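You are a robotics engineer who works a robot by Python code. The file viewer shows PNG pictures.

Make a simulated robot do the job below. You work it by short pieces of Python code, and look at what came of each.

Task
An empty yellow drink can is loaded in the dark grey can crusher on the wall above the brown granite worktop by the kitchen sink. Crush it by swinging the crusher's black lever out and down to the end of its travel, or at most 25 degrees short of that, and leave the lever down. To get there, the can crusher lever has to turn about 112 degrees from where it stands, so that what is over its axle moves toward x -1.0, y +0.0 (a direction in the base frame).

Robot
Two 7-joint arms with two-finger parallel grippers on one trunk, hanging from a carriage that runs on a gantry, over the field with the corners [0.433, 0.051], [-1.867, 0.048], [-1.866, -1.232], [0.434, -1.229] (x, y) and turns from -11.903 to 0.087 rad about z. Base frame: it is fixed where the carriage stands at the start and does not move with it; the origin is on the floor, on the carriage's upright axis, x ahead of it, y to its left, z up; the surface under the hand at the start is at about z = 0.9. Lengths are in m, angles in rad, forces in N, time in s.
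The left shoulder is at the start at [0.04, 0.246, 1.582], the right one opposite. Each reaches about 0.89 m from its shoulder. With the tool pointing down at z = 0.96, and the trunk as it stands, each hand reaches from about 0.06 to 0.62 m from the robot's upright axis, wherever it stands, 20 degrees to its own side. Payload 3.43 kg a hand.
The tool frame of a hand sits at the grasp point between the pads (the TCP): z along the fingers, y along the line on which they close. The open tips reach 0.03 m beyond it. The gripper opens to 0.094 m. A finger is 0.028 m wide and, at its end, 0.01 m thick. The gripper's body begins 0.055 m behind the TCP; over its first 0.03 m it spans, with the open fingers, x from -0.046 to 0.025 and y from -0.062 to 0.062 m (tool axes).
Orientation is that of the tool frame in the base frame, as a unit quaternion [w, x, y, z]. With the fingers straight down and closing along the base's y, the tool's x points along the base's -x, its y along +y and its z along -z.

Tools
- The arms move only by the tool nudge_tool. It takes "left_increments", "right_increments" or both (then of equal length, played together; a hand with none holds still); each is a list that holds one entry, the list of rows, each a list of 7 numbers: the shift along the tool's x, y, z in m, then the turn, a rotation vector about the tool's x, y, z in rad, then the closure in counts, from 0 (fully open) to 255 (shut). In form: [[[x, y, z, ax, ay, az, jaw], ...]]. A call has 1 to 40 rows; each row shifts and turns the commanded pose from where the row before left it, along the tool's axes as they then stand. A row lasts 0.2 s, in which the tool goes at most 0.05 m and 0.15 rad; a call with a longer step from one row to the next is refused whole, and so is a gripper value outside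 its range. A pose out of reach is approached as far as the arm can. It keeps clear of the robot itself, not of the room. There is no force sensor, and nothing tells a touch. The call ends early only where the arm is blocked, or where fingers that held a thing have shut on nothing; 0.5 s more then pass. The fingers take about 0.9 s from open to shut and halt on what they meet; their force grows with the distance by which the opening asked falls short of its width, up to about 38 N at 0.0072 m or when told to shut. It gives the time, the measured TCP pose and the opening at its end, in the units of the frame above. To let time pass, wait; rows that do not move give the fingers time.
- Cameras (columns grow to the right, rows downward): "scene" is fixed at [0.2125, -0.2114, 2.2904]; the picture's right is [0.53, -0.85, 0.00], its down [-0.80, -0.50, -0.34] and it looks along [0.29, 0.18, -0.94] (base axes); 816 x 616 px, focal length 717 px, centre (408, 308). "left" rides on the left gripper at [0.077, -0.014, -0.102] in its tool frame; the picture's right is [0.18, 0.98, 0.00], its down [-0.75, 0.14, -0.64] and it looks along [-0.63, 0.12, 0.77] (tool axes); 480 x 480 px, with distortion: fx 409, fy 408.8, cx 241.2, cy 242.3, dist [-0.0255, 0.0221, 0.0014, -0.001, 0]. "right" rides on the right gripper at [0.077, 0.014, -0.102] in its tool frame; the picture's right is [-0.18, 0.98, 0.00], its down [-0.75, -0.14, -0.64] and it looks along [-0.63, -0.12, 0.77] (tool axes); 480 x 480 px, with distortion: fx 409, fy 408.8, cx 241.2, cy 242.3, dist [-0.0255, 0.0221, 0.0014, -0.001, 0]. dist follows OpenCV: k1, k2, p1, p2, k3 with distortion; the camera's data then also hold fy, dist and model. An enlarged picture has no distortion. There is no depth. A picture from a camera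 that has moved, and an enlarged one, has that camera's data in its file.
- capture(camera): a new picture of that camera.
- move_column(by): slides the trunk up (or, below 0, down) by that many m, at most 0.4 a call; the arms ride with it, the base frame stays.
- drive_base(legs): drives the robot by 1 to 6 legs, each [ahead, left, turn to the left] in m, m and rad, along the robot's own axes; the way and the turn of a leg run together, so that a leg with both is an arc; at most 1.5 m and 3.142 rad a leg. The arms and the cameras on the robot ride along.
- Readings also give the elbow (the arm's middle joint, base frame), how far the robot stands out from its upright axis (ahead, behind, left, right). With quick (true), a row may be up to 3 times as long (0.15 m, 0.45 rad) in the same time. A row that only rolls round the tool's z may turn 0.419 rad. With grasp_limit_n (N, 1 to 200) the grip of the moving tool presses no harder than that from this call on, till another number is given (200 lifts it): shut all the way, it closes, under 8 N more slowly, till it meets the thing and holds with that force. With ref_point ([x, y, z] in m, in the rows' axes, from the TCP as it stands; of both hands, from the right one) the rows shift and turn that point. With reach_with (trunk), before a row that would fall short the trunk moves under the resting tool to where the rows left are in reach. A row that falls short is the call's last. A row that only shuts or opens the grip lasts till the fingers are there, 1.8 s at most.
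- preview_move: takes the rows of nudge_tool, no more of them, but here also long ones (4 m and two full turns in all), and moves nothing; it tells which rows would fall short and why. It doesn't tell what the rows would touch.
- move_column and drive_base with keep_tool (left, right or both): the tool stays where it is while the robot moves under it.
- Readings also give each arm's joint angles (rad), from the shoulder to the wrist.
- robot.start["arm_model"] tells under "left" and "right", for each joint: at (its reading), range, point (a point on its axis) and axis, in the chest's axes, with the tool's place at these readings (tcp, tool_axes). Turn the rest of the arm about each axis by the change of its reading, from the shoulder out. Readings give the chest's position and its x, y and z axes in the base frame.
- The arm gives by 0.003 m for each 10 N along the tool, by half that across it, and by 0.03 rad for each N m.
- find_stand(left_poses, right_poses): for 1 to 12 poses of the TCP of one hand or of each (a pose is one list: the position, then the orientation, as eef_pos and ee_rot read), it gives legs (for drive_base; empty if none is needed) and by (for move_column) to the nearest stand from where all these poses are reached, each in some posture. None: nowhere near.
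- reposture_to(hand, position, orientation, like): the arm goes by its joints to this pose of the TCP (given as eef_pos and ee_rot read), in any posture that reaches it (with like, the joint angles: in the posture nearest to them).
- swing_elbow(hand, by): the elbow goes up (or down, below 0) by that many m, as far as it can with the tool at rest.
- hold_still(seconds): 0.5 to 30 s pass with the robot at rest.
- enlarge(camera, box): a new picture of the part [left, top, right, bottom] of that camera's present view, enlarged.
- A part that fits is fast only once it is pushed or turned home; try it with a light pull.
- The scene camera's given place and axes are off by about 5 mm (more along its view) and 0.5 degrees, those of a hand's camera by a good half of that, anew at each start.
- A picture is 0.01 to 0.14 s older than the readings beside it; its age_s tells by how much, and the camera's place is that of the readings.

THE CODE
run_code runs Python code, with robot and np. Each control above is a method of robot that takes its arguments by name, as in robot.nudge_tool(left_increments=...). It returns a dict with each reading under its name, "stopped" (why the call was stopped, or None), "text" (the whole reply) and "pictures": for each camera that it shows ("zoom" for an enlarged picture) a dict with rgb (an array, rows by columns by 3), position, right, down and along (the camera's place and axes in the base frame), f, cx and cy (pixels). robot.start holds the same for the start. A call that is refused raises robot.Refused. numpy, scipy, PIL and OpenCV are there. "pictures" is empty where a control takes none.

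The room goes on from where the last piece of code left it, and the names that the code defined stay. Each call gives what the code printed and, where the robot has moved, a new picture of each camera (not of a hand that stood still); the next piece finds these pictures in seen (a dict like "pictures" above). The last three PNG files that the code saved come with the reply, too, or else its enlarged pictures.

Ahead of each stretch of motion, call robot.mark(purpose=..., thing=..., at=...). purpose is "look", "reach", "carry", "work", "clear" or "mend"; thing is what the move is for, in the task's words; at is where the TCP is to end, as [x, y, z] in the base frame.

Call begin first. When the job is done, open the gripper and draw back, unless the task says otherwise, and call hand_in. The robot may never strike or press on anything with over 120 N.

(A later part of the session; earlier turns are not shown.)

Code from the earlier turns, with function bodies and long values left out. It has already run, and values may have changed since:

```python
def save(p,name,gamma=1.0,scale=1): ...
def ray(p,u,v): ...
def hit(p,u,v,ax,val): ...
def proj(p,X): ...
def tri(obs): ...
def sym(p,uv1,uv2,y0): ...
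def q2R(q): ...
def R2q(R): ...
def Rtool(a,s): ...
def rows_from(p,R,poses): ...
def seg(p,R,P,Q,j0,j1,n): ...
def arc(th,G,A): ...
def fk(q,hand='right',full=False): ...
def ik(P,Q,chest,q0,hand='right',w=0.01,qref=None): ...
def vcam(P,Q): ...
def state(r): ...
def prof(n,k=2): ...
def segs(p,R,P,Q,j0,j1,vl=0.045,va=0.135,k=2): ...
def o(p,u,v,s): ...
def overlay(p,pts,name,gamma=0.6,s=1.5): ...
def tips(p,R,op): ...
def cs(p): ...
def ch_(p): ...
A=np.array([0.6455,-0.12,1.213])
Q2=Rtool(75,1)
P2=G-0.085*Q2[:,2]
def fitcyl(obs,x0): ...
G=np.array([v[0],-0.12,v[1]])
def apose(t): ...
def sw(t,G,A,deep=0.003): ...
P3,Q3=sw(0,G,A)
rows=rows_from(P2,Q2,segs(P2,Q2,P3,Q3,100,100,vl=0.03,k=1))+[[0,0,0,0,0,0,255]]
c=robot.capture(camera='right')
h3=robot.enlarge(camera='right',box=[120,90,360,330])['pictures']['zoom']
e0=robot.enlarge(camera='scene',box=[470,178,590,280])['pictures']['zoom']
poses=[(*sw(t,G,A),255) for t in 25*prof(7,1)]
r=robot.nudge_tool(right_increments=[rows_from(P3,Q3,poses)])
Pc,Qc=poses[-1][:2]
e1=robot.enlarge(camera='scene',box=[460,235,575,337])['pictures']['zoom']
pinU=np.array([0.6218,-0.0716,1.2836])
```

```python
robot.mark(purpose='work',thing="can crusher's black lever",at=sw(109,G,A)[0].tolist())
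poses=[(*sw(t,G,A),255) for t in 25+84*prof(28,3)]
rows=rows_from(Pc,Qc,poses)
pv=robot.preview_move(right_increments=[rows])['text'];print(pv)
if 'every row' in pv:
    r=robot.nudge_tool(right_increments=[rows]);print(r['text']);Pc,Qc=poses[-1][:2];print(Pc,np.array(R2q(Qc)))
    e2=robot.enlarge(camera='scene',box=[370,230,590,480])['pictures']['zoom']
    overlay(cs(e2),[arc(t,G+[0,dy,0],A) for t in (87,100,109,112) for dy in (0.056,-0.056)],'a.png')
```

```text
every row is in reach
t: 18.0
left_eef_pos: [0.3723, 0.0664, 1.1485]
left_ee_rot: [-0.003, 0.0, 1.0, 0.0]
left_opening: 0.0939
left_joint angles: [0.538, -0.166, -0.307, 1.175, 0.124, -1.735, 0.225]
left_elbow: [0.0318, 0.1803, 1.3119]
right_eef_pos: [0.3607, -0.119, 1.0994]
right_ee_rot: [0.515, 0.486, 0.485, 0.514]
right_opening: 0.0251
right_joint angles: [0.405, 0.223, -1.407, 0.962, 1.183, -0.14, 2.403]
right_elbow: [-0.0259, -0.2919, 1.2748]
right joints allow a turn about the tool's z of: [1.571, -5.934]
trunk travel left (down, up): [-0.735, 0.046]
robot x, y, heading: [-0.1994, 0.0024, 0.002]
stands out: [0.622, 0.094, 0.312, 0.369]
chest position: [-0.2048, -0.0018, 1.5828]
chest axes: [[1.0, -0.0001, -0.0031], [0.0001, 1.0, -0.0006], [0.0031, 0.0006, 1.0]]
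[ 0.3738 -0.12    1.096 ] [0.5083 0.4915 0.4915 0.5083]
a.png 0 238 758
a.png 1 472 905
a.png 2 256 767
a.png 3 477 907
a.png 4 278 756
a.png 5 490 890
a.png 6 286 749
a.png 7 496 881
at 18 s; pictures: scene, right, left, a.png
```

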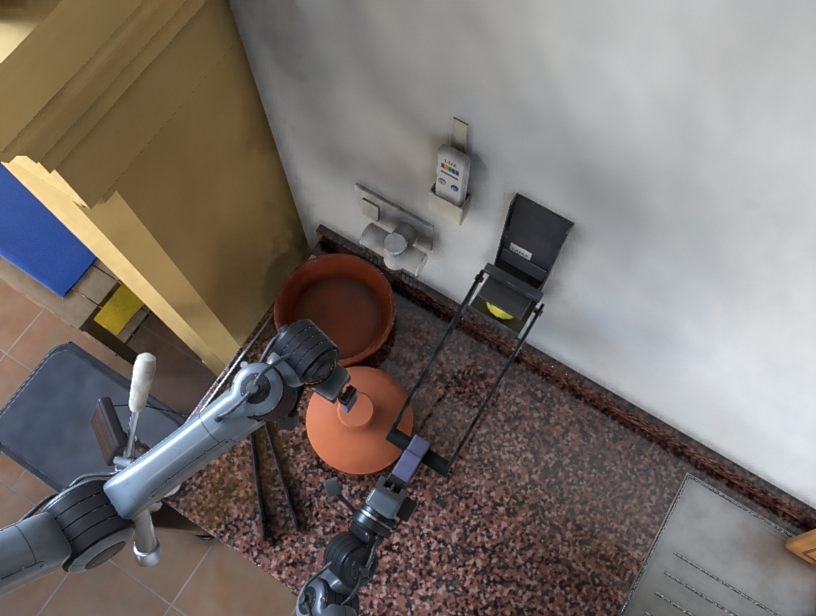

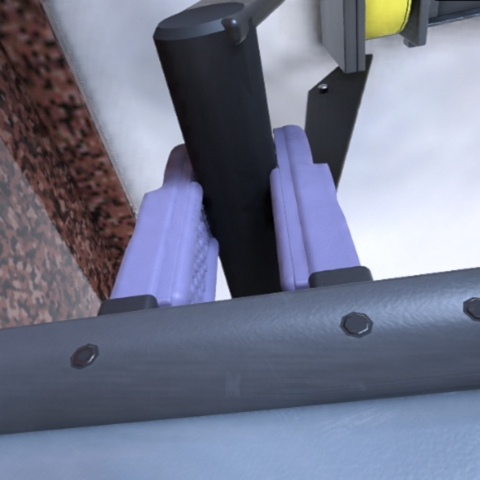

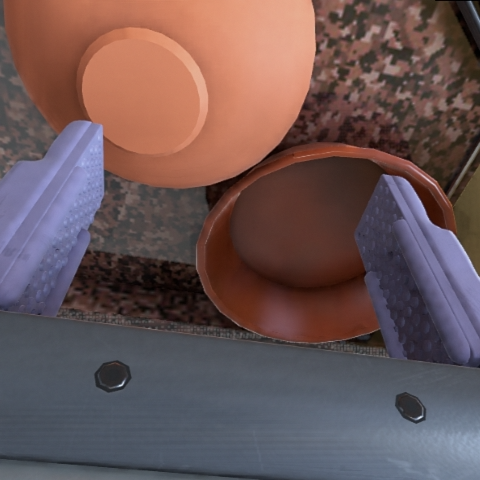

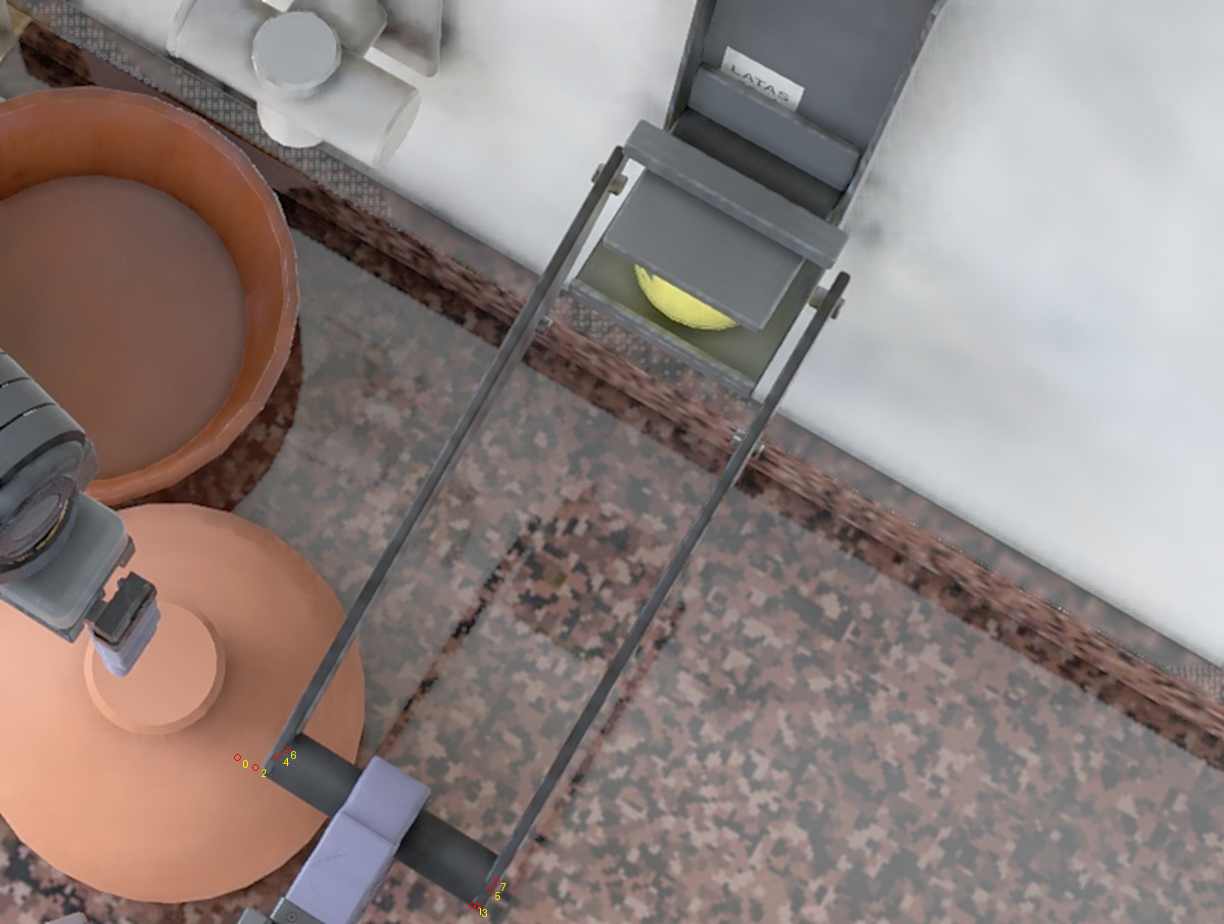

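```python
p,R=state(r)
robot.mark(purpose='clear',thing="can crusher's black lever",at=(p-0.11*R[:,2]).tolist())
r=robot.nudge_tool(right_increments=[[[0,0.002,-0.009,0,0,0,60],[0,0,0,0,0,0,60]]]);print(r['text'])
e3=robot.enlarge(camera='scene',box=[370,230,590,480])['pictures']['zoom']
overlay(cs(e3),[arc(t,G+[0,dy,0],A) for t in (87,100,109,112) for dy in (0.056,-0.056)],'a.png')
```

```text
t: 19.7
left_eef_pos: [0.3762, 0.0665, 1.1498]
left_ee_rot: [0.001, 0.0, 1.0, 0.0]
left_opening: 0.0939
left_joint angles: [0.538, -0.166, -0.307, 1.176, 0.124, -1.737, 0.225]
left_elbow: [0.0318, 0.1803, 1.3119]
right_eef_pos: [0.365, -0.1184, 1.0977]
right_ee_rot: [0.51, 0.489, 0.491, 0.509]
right_opening: 0.0724
right_joint angles: [0.417, 0.236, -1.429, 0.976, 1.175, -0.178, 2.407]
right_elbow: [-0.0211, -0.2943, 1.2756]
right joints allow a turn about the tool's z of: [1.571, -5.934]
trunk travel left (down, up): [-0.735, 0.046]
robot x, y, heading: [-0.1994, 0.0024, 0.002]
stands out: [0.624, 0.094, 0.312, 0.371]
chest position: [-0.2023, -0.0011, 1.5822]
chest axes: [[1.0, 0.0, -0.0001], [0.0, 1.0, 0.0], [0.0001, 0.0, 1.0]]
a.png 0 238 758
a.png 1 472 905
a.png 2 256 767
a.png 3 477 907
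a.png 4 278 756
a.png 5 490 890
a.png 6 286 749
a.png 7 496 881
at 20 s; pictures: scene, right, left, a.png
```

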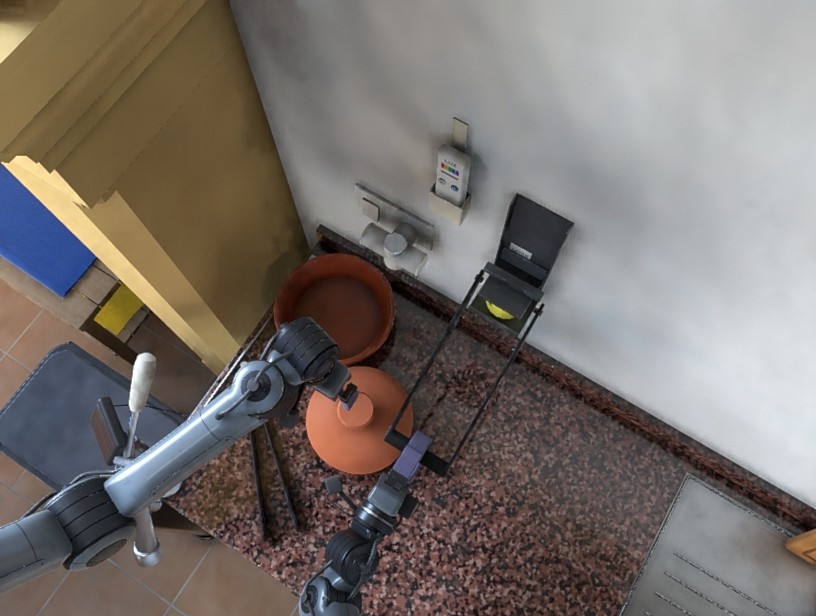

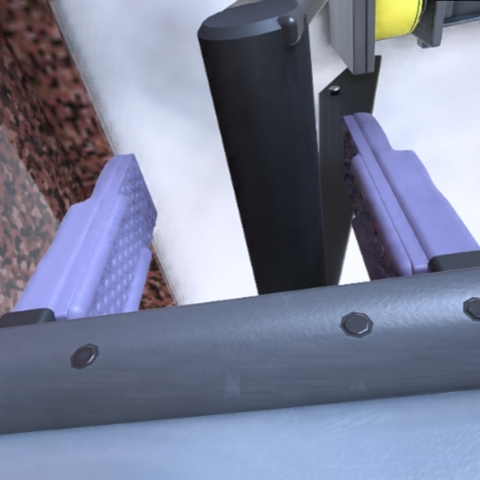

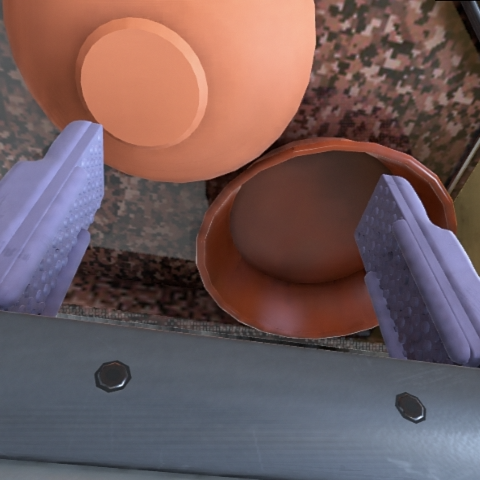

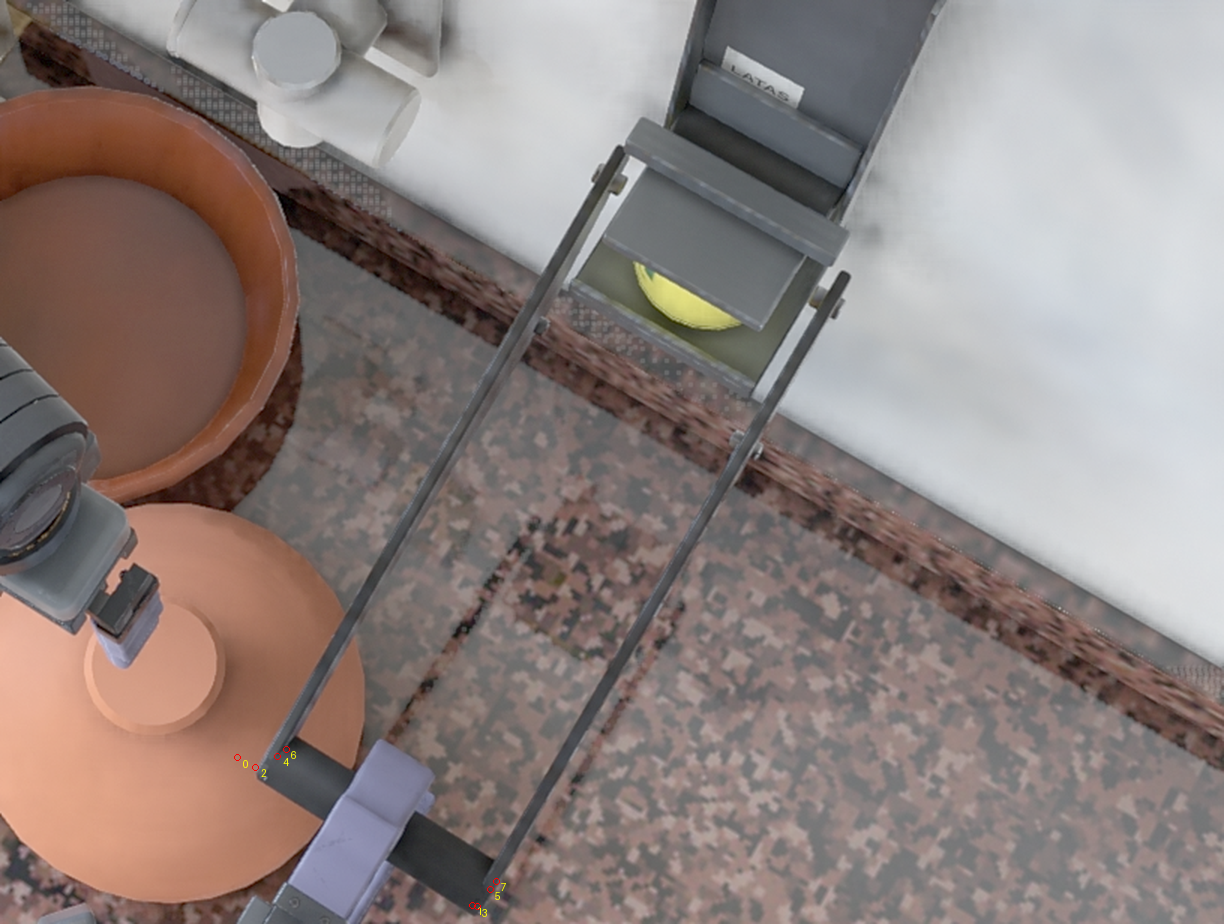

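```python
def edge(p,v=130,u0=170,u1=300):
    g=p['rgb'][v-2:v+3,u0:u1].mean((0,2));return u0+int(np.argmin(np.diff(g)))
ea=edge(seen['right']);r=robot.hold_still(seconds=1.0);cb=robot.capture(camera='right')['pictures']['right'];eb=edge(cb);print(ea,eb,r['t'])
if abs(ea-eb)<=2:
    p,R=state(r)
    robot.mark(purpose='clear',thing="can crusher's black lever",at=(p-0.12*R[:,2]+0.02*R[:,1]).tolist())
    rows=[[0,0,-0.015,0,0,0,30],[0,0.003,-0.03,0,0,0,0],[0,0.006,-0.03,0,0,0,0],[0,0.007,-0.03,0,0,0,0],[0,0.004,-0.015,0,0,0,0]]
    pv=robot.preview_move(right_increments=[rows])['text'];print(pv)
    if 'every row' in pv:
        r=robot.nudge_tool(right_increments=[rows]);print(r['text'])
        h5=robot.capture(camera='right')['pictures']['right']
        overlay(ch_(h5),[arc(t,G+[0,-0.03,0],A) for t in (95,100,104,106,108,112)],'a.png',s=2)
```

```text
219 219 20.7
every row is in reach
t: 22.2
left_eef_pos: [0.3766, 0.0663, 1.15]
left_ee_rot: [0.001, 0.0, 1.0, 0.0]
left_opening: 0.0939
left_joint angles: [0.538, -0.166, -0.307, 1.175, 0.124, -1.737, 0.225]
left_elbow: [0.0318, 0.1803, 1.3119]
right_eef_pos: [0.2445, -0.1191, 1.1146]
right_ee_rot: [0.51, 0.489, 0.491, 0.509]
right_opening: 0.0938
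right_joint angles: [0.108, 0.367, -1.286, 1.417, 1.255, -0.019, 2.082]
right_elbow: [-0.119, -0.3397, 1.2569]
right joints allow a turn about the tool's z of: [1.571, -5.061]
trunk travel left (down, up): [-0.735, 0.046]
robot x, y, heading: [-0.1993, 0.0024, 0.002]
stands out: [0.625, 0.094, 0.312, 0.418]
chest position: [-0.2021, -0.0012, 1.5824]
chest axes: [[1.0, 0.0, 0.0002], [0.0, 1.0, -0.0001], [-0.0002, 0.0001, 1.0]]
a.png 0 668 259
a.png 1 575 268
a.png 2 504 273
a.png 3 471 274
a.png 4 439 274
a.png 5 379 274
at 22 s; pictures: scene, right, a.png
```

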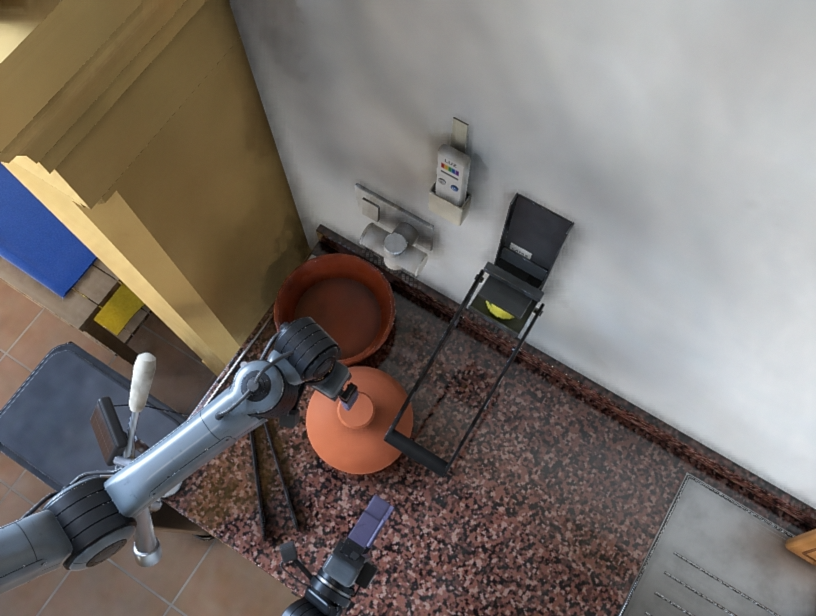

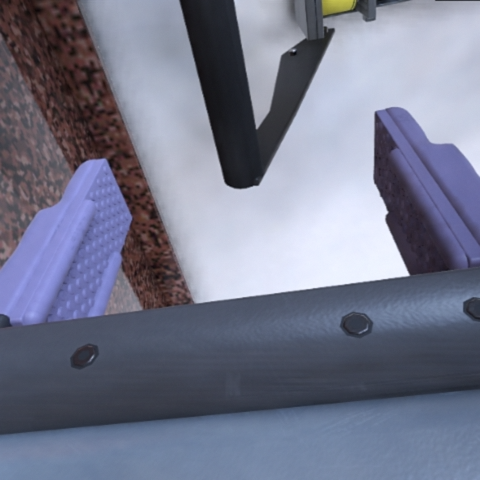

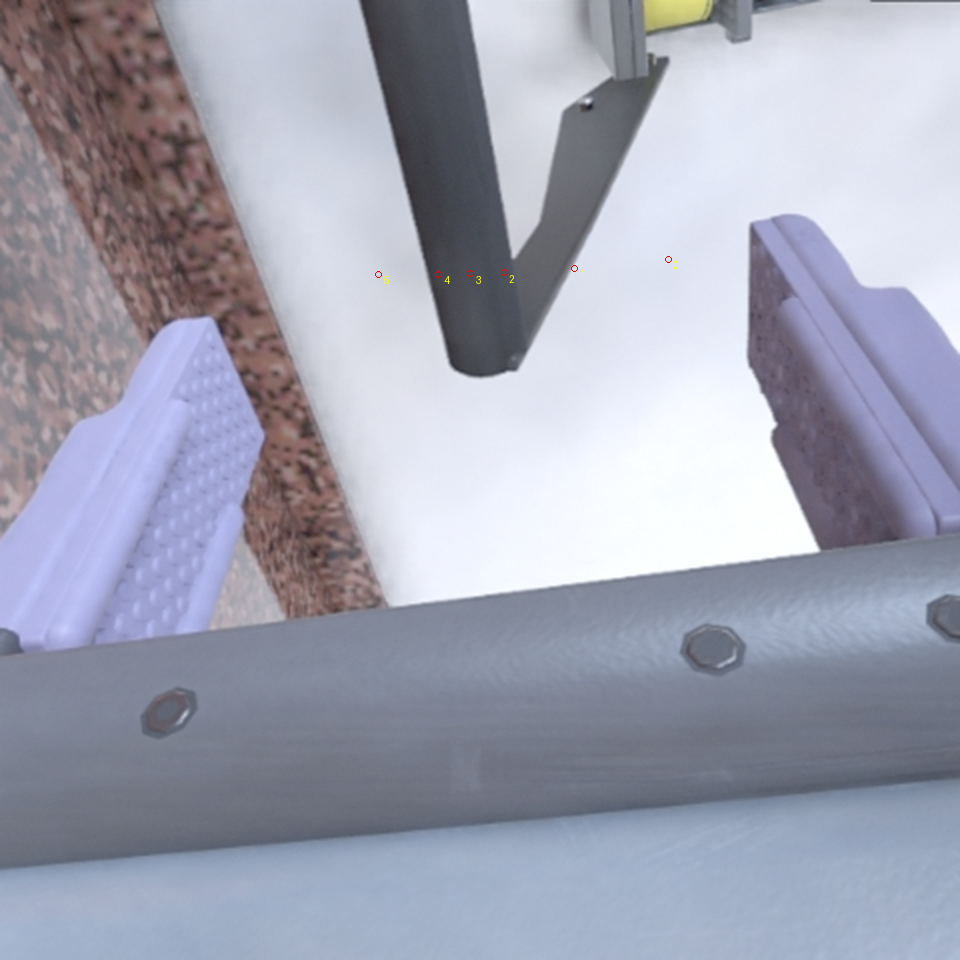

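Request:
hand_in()

```text
Handed in.
```

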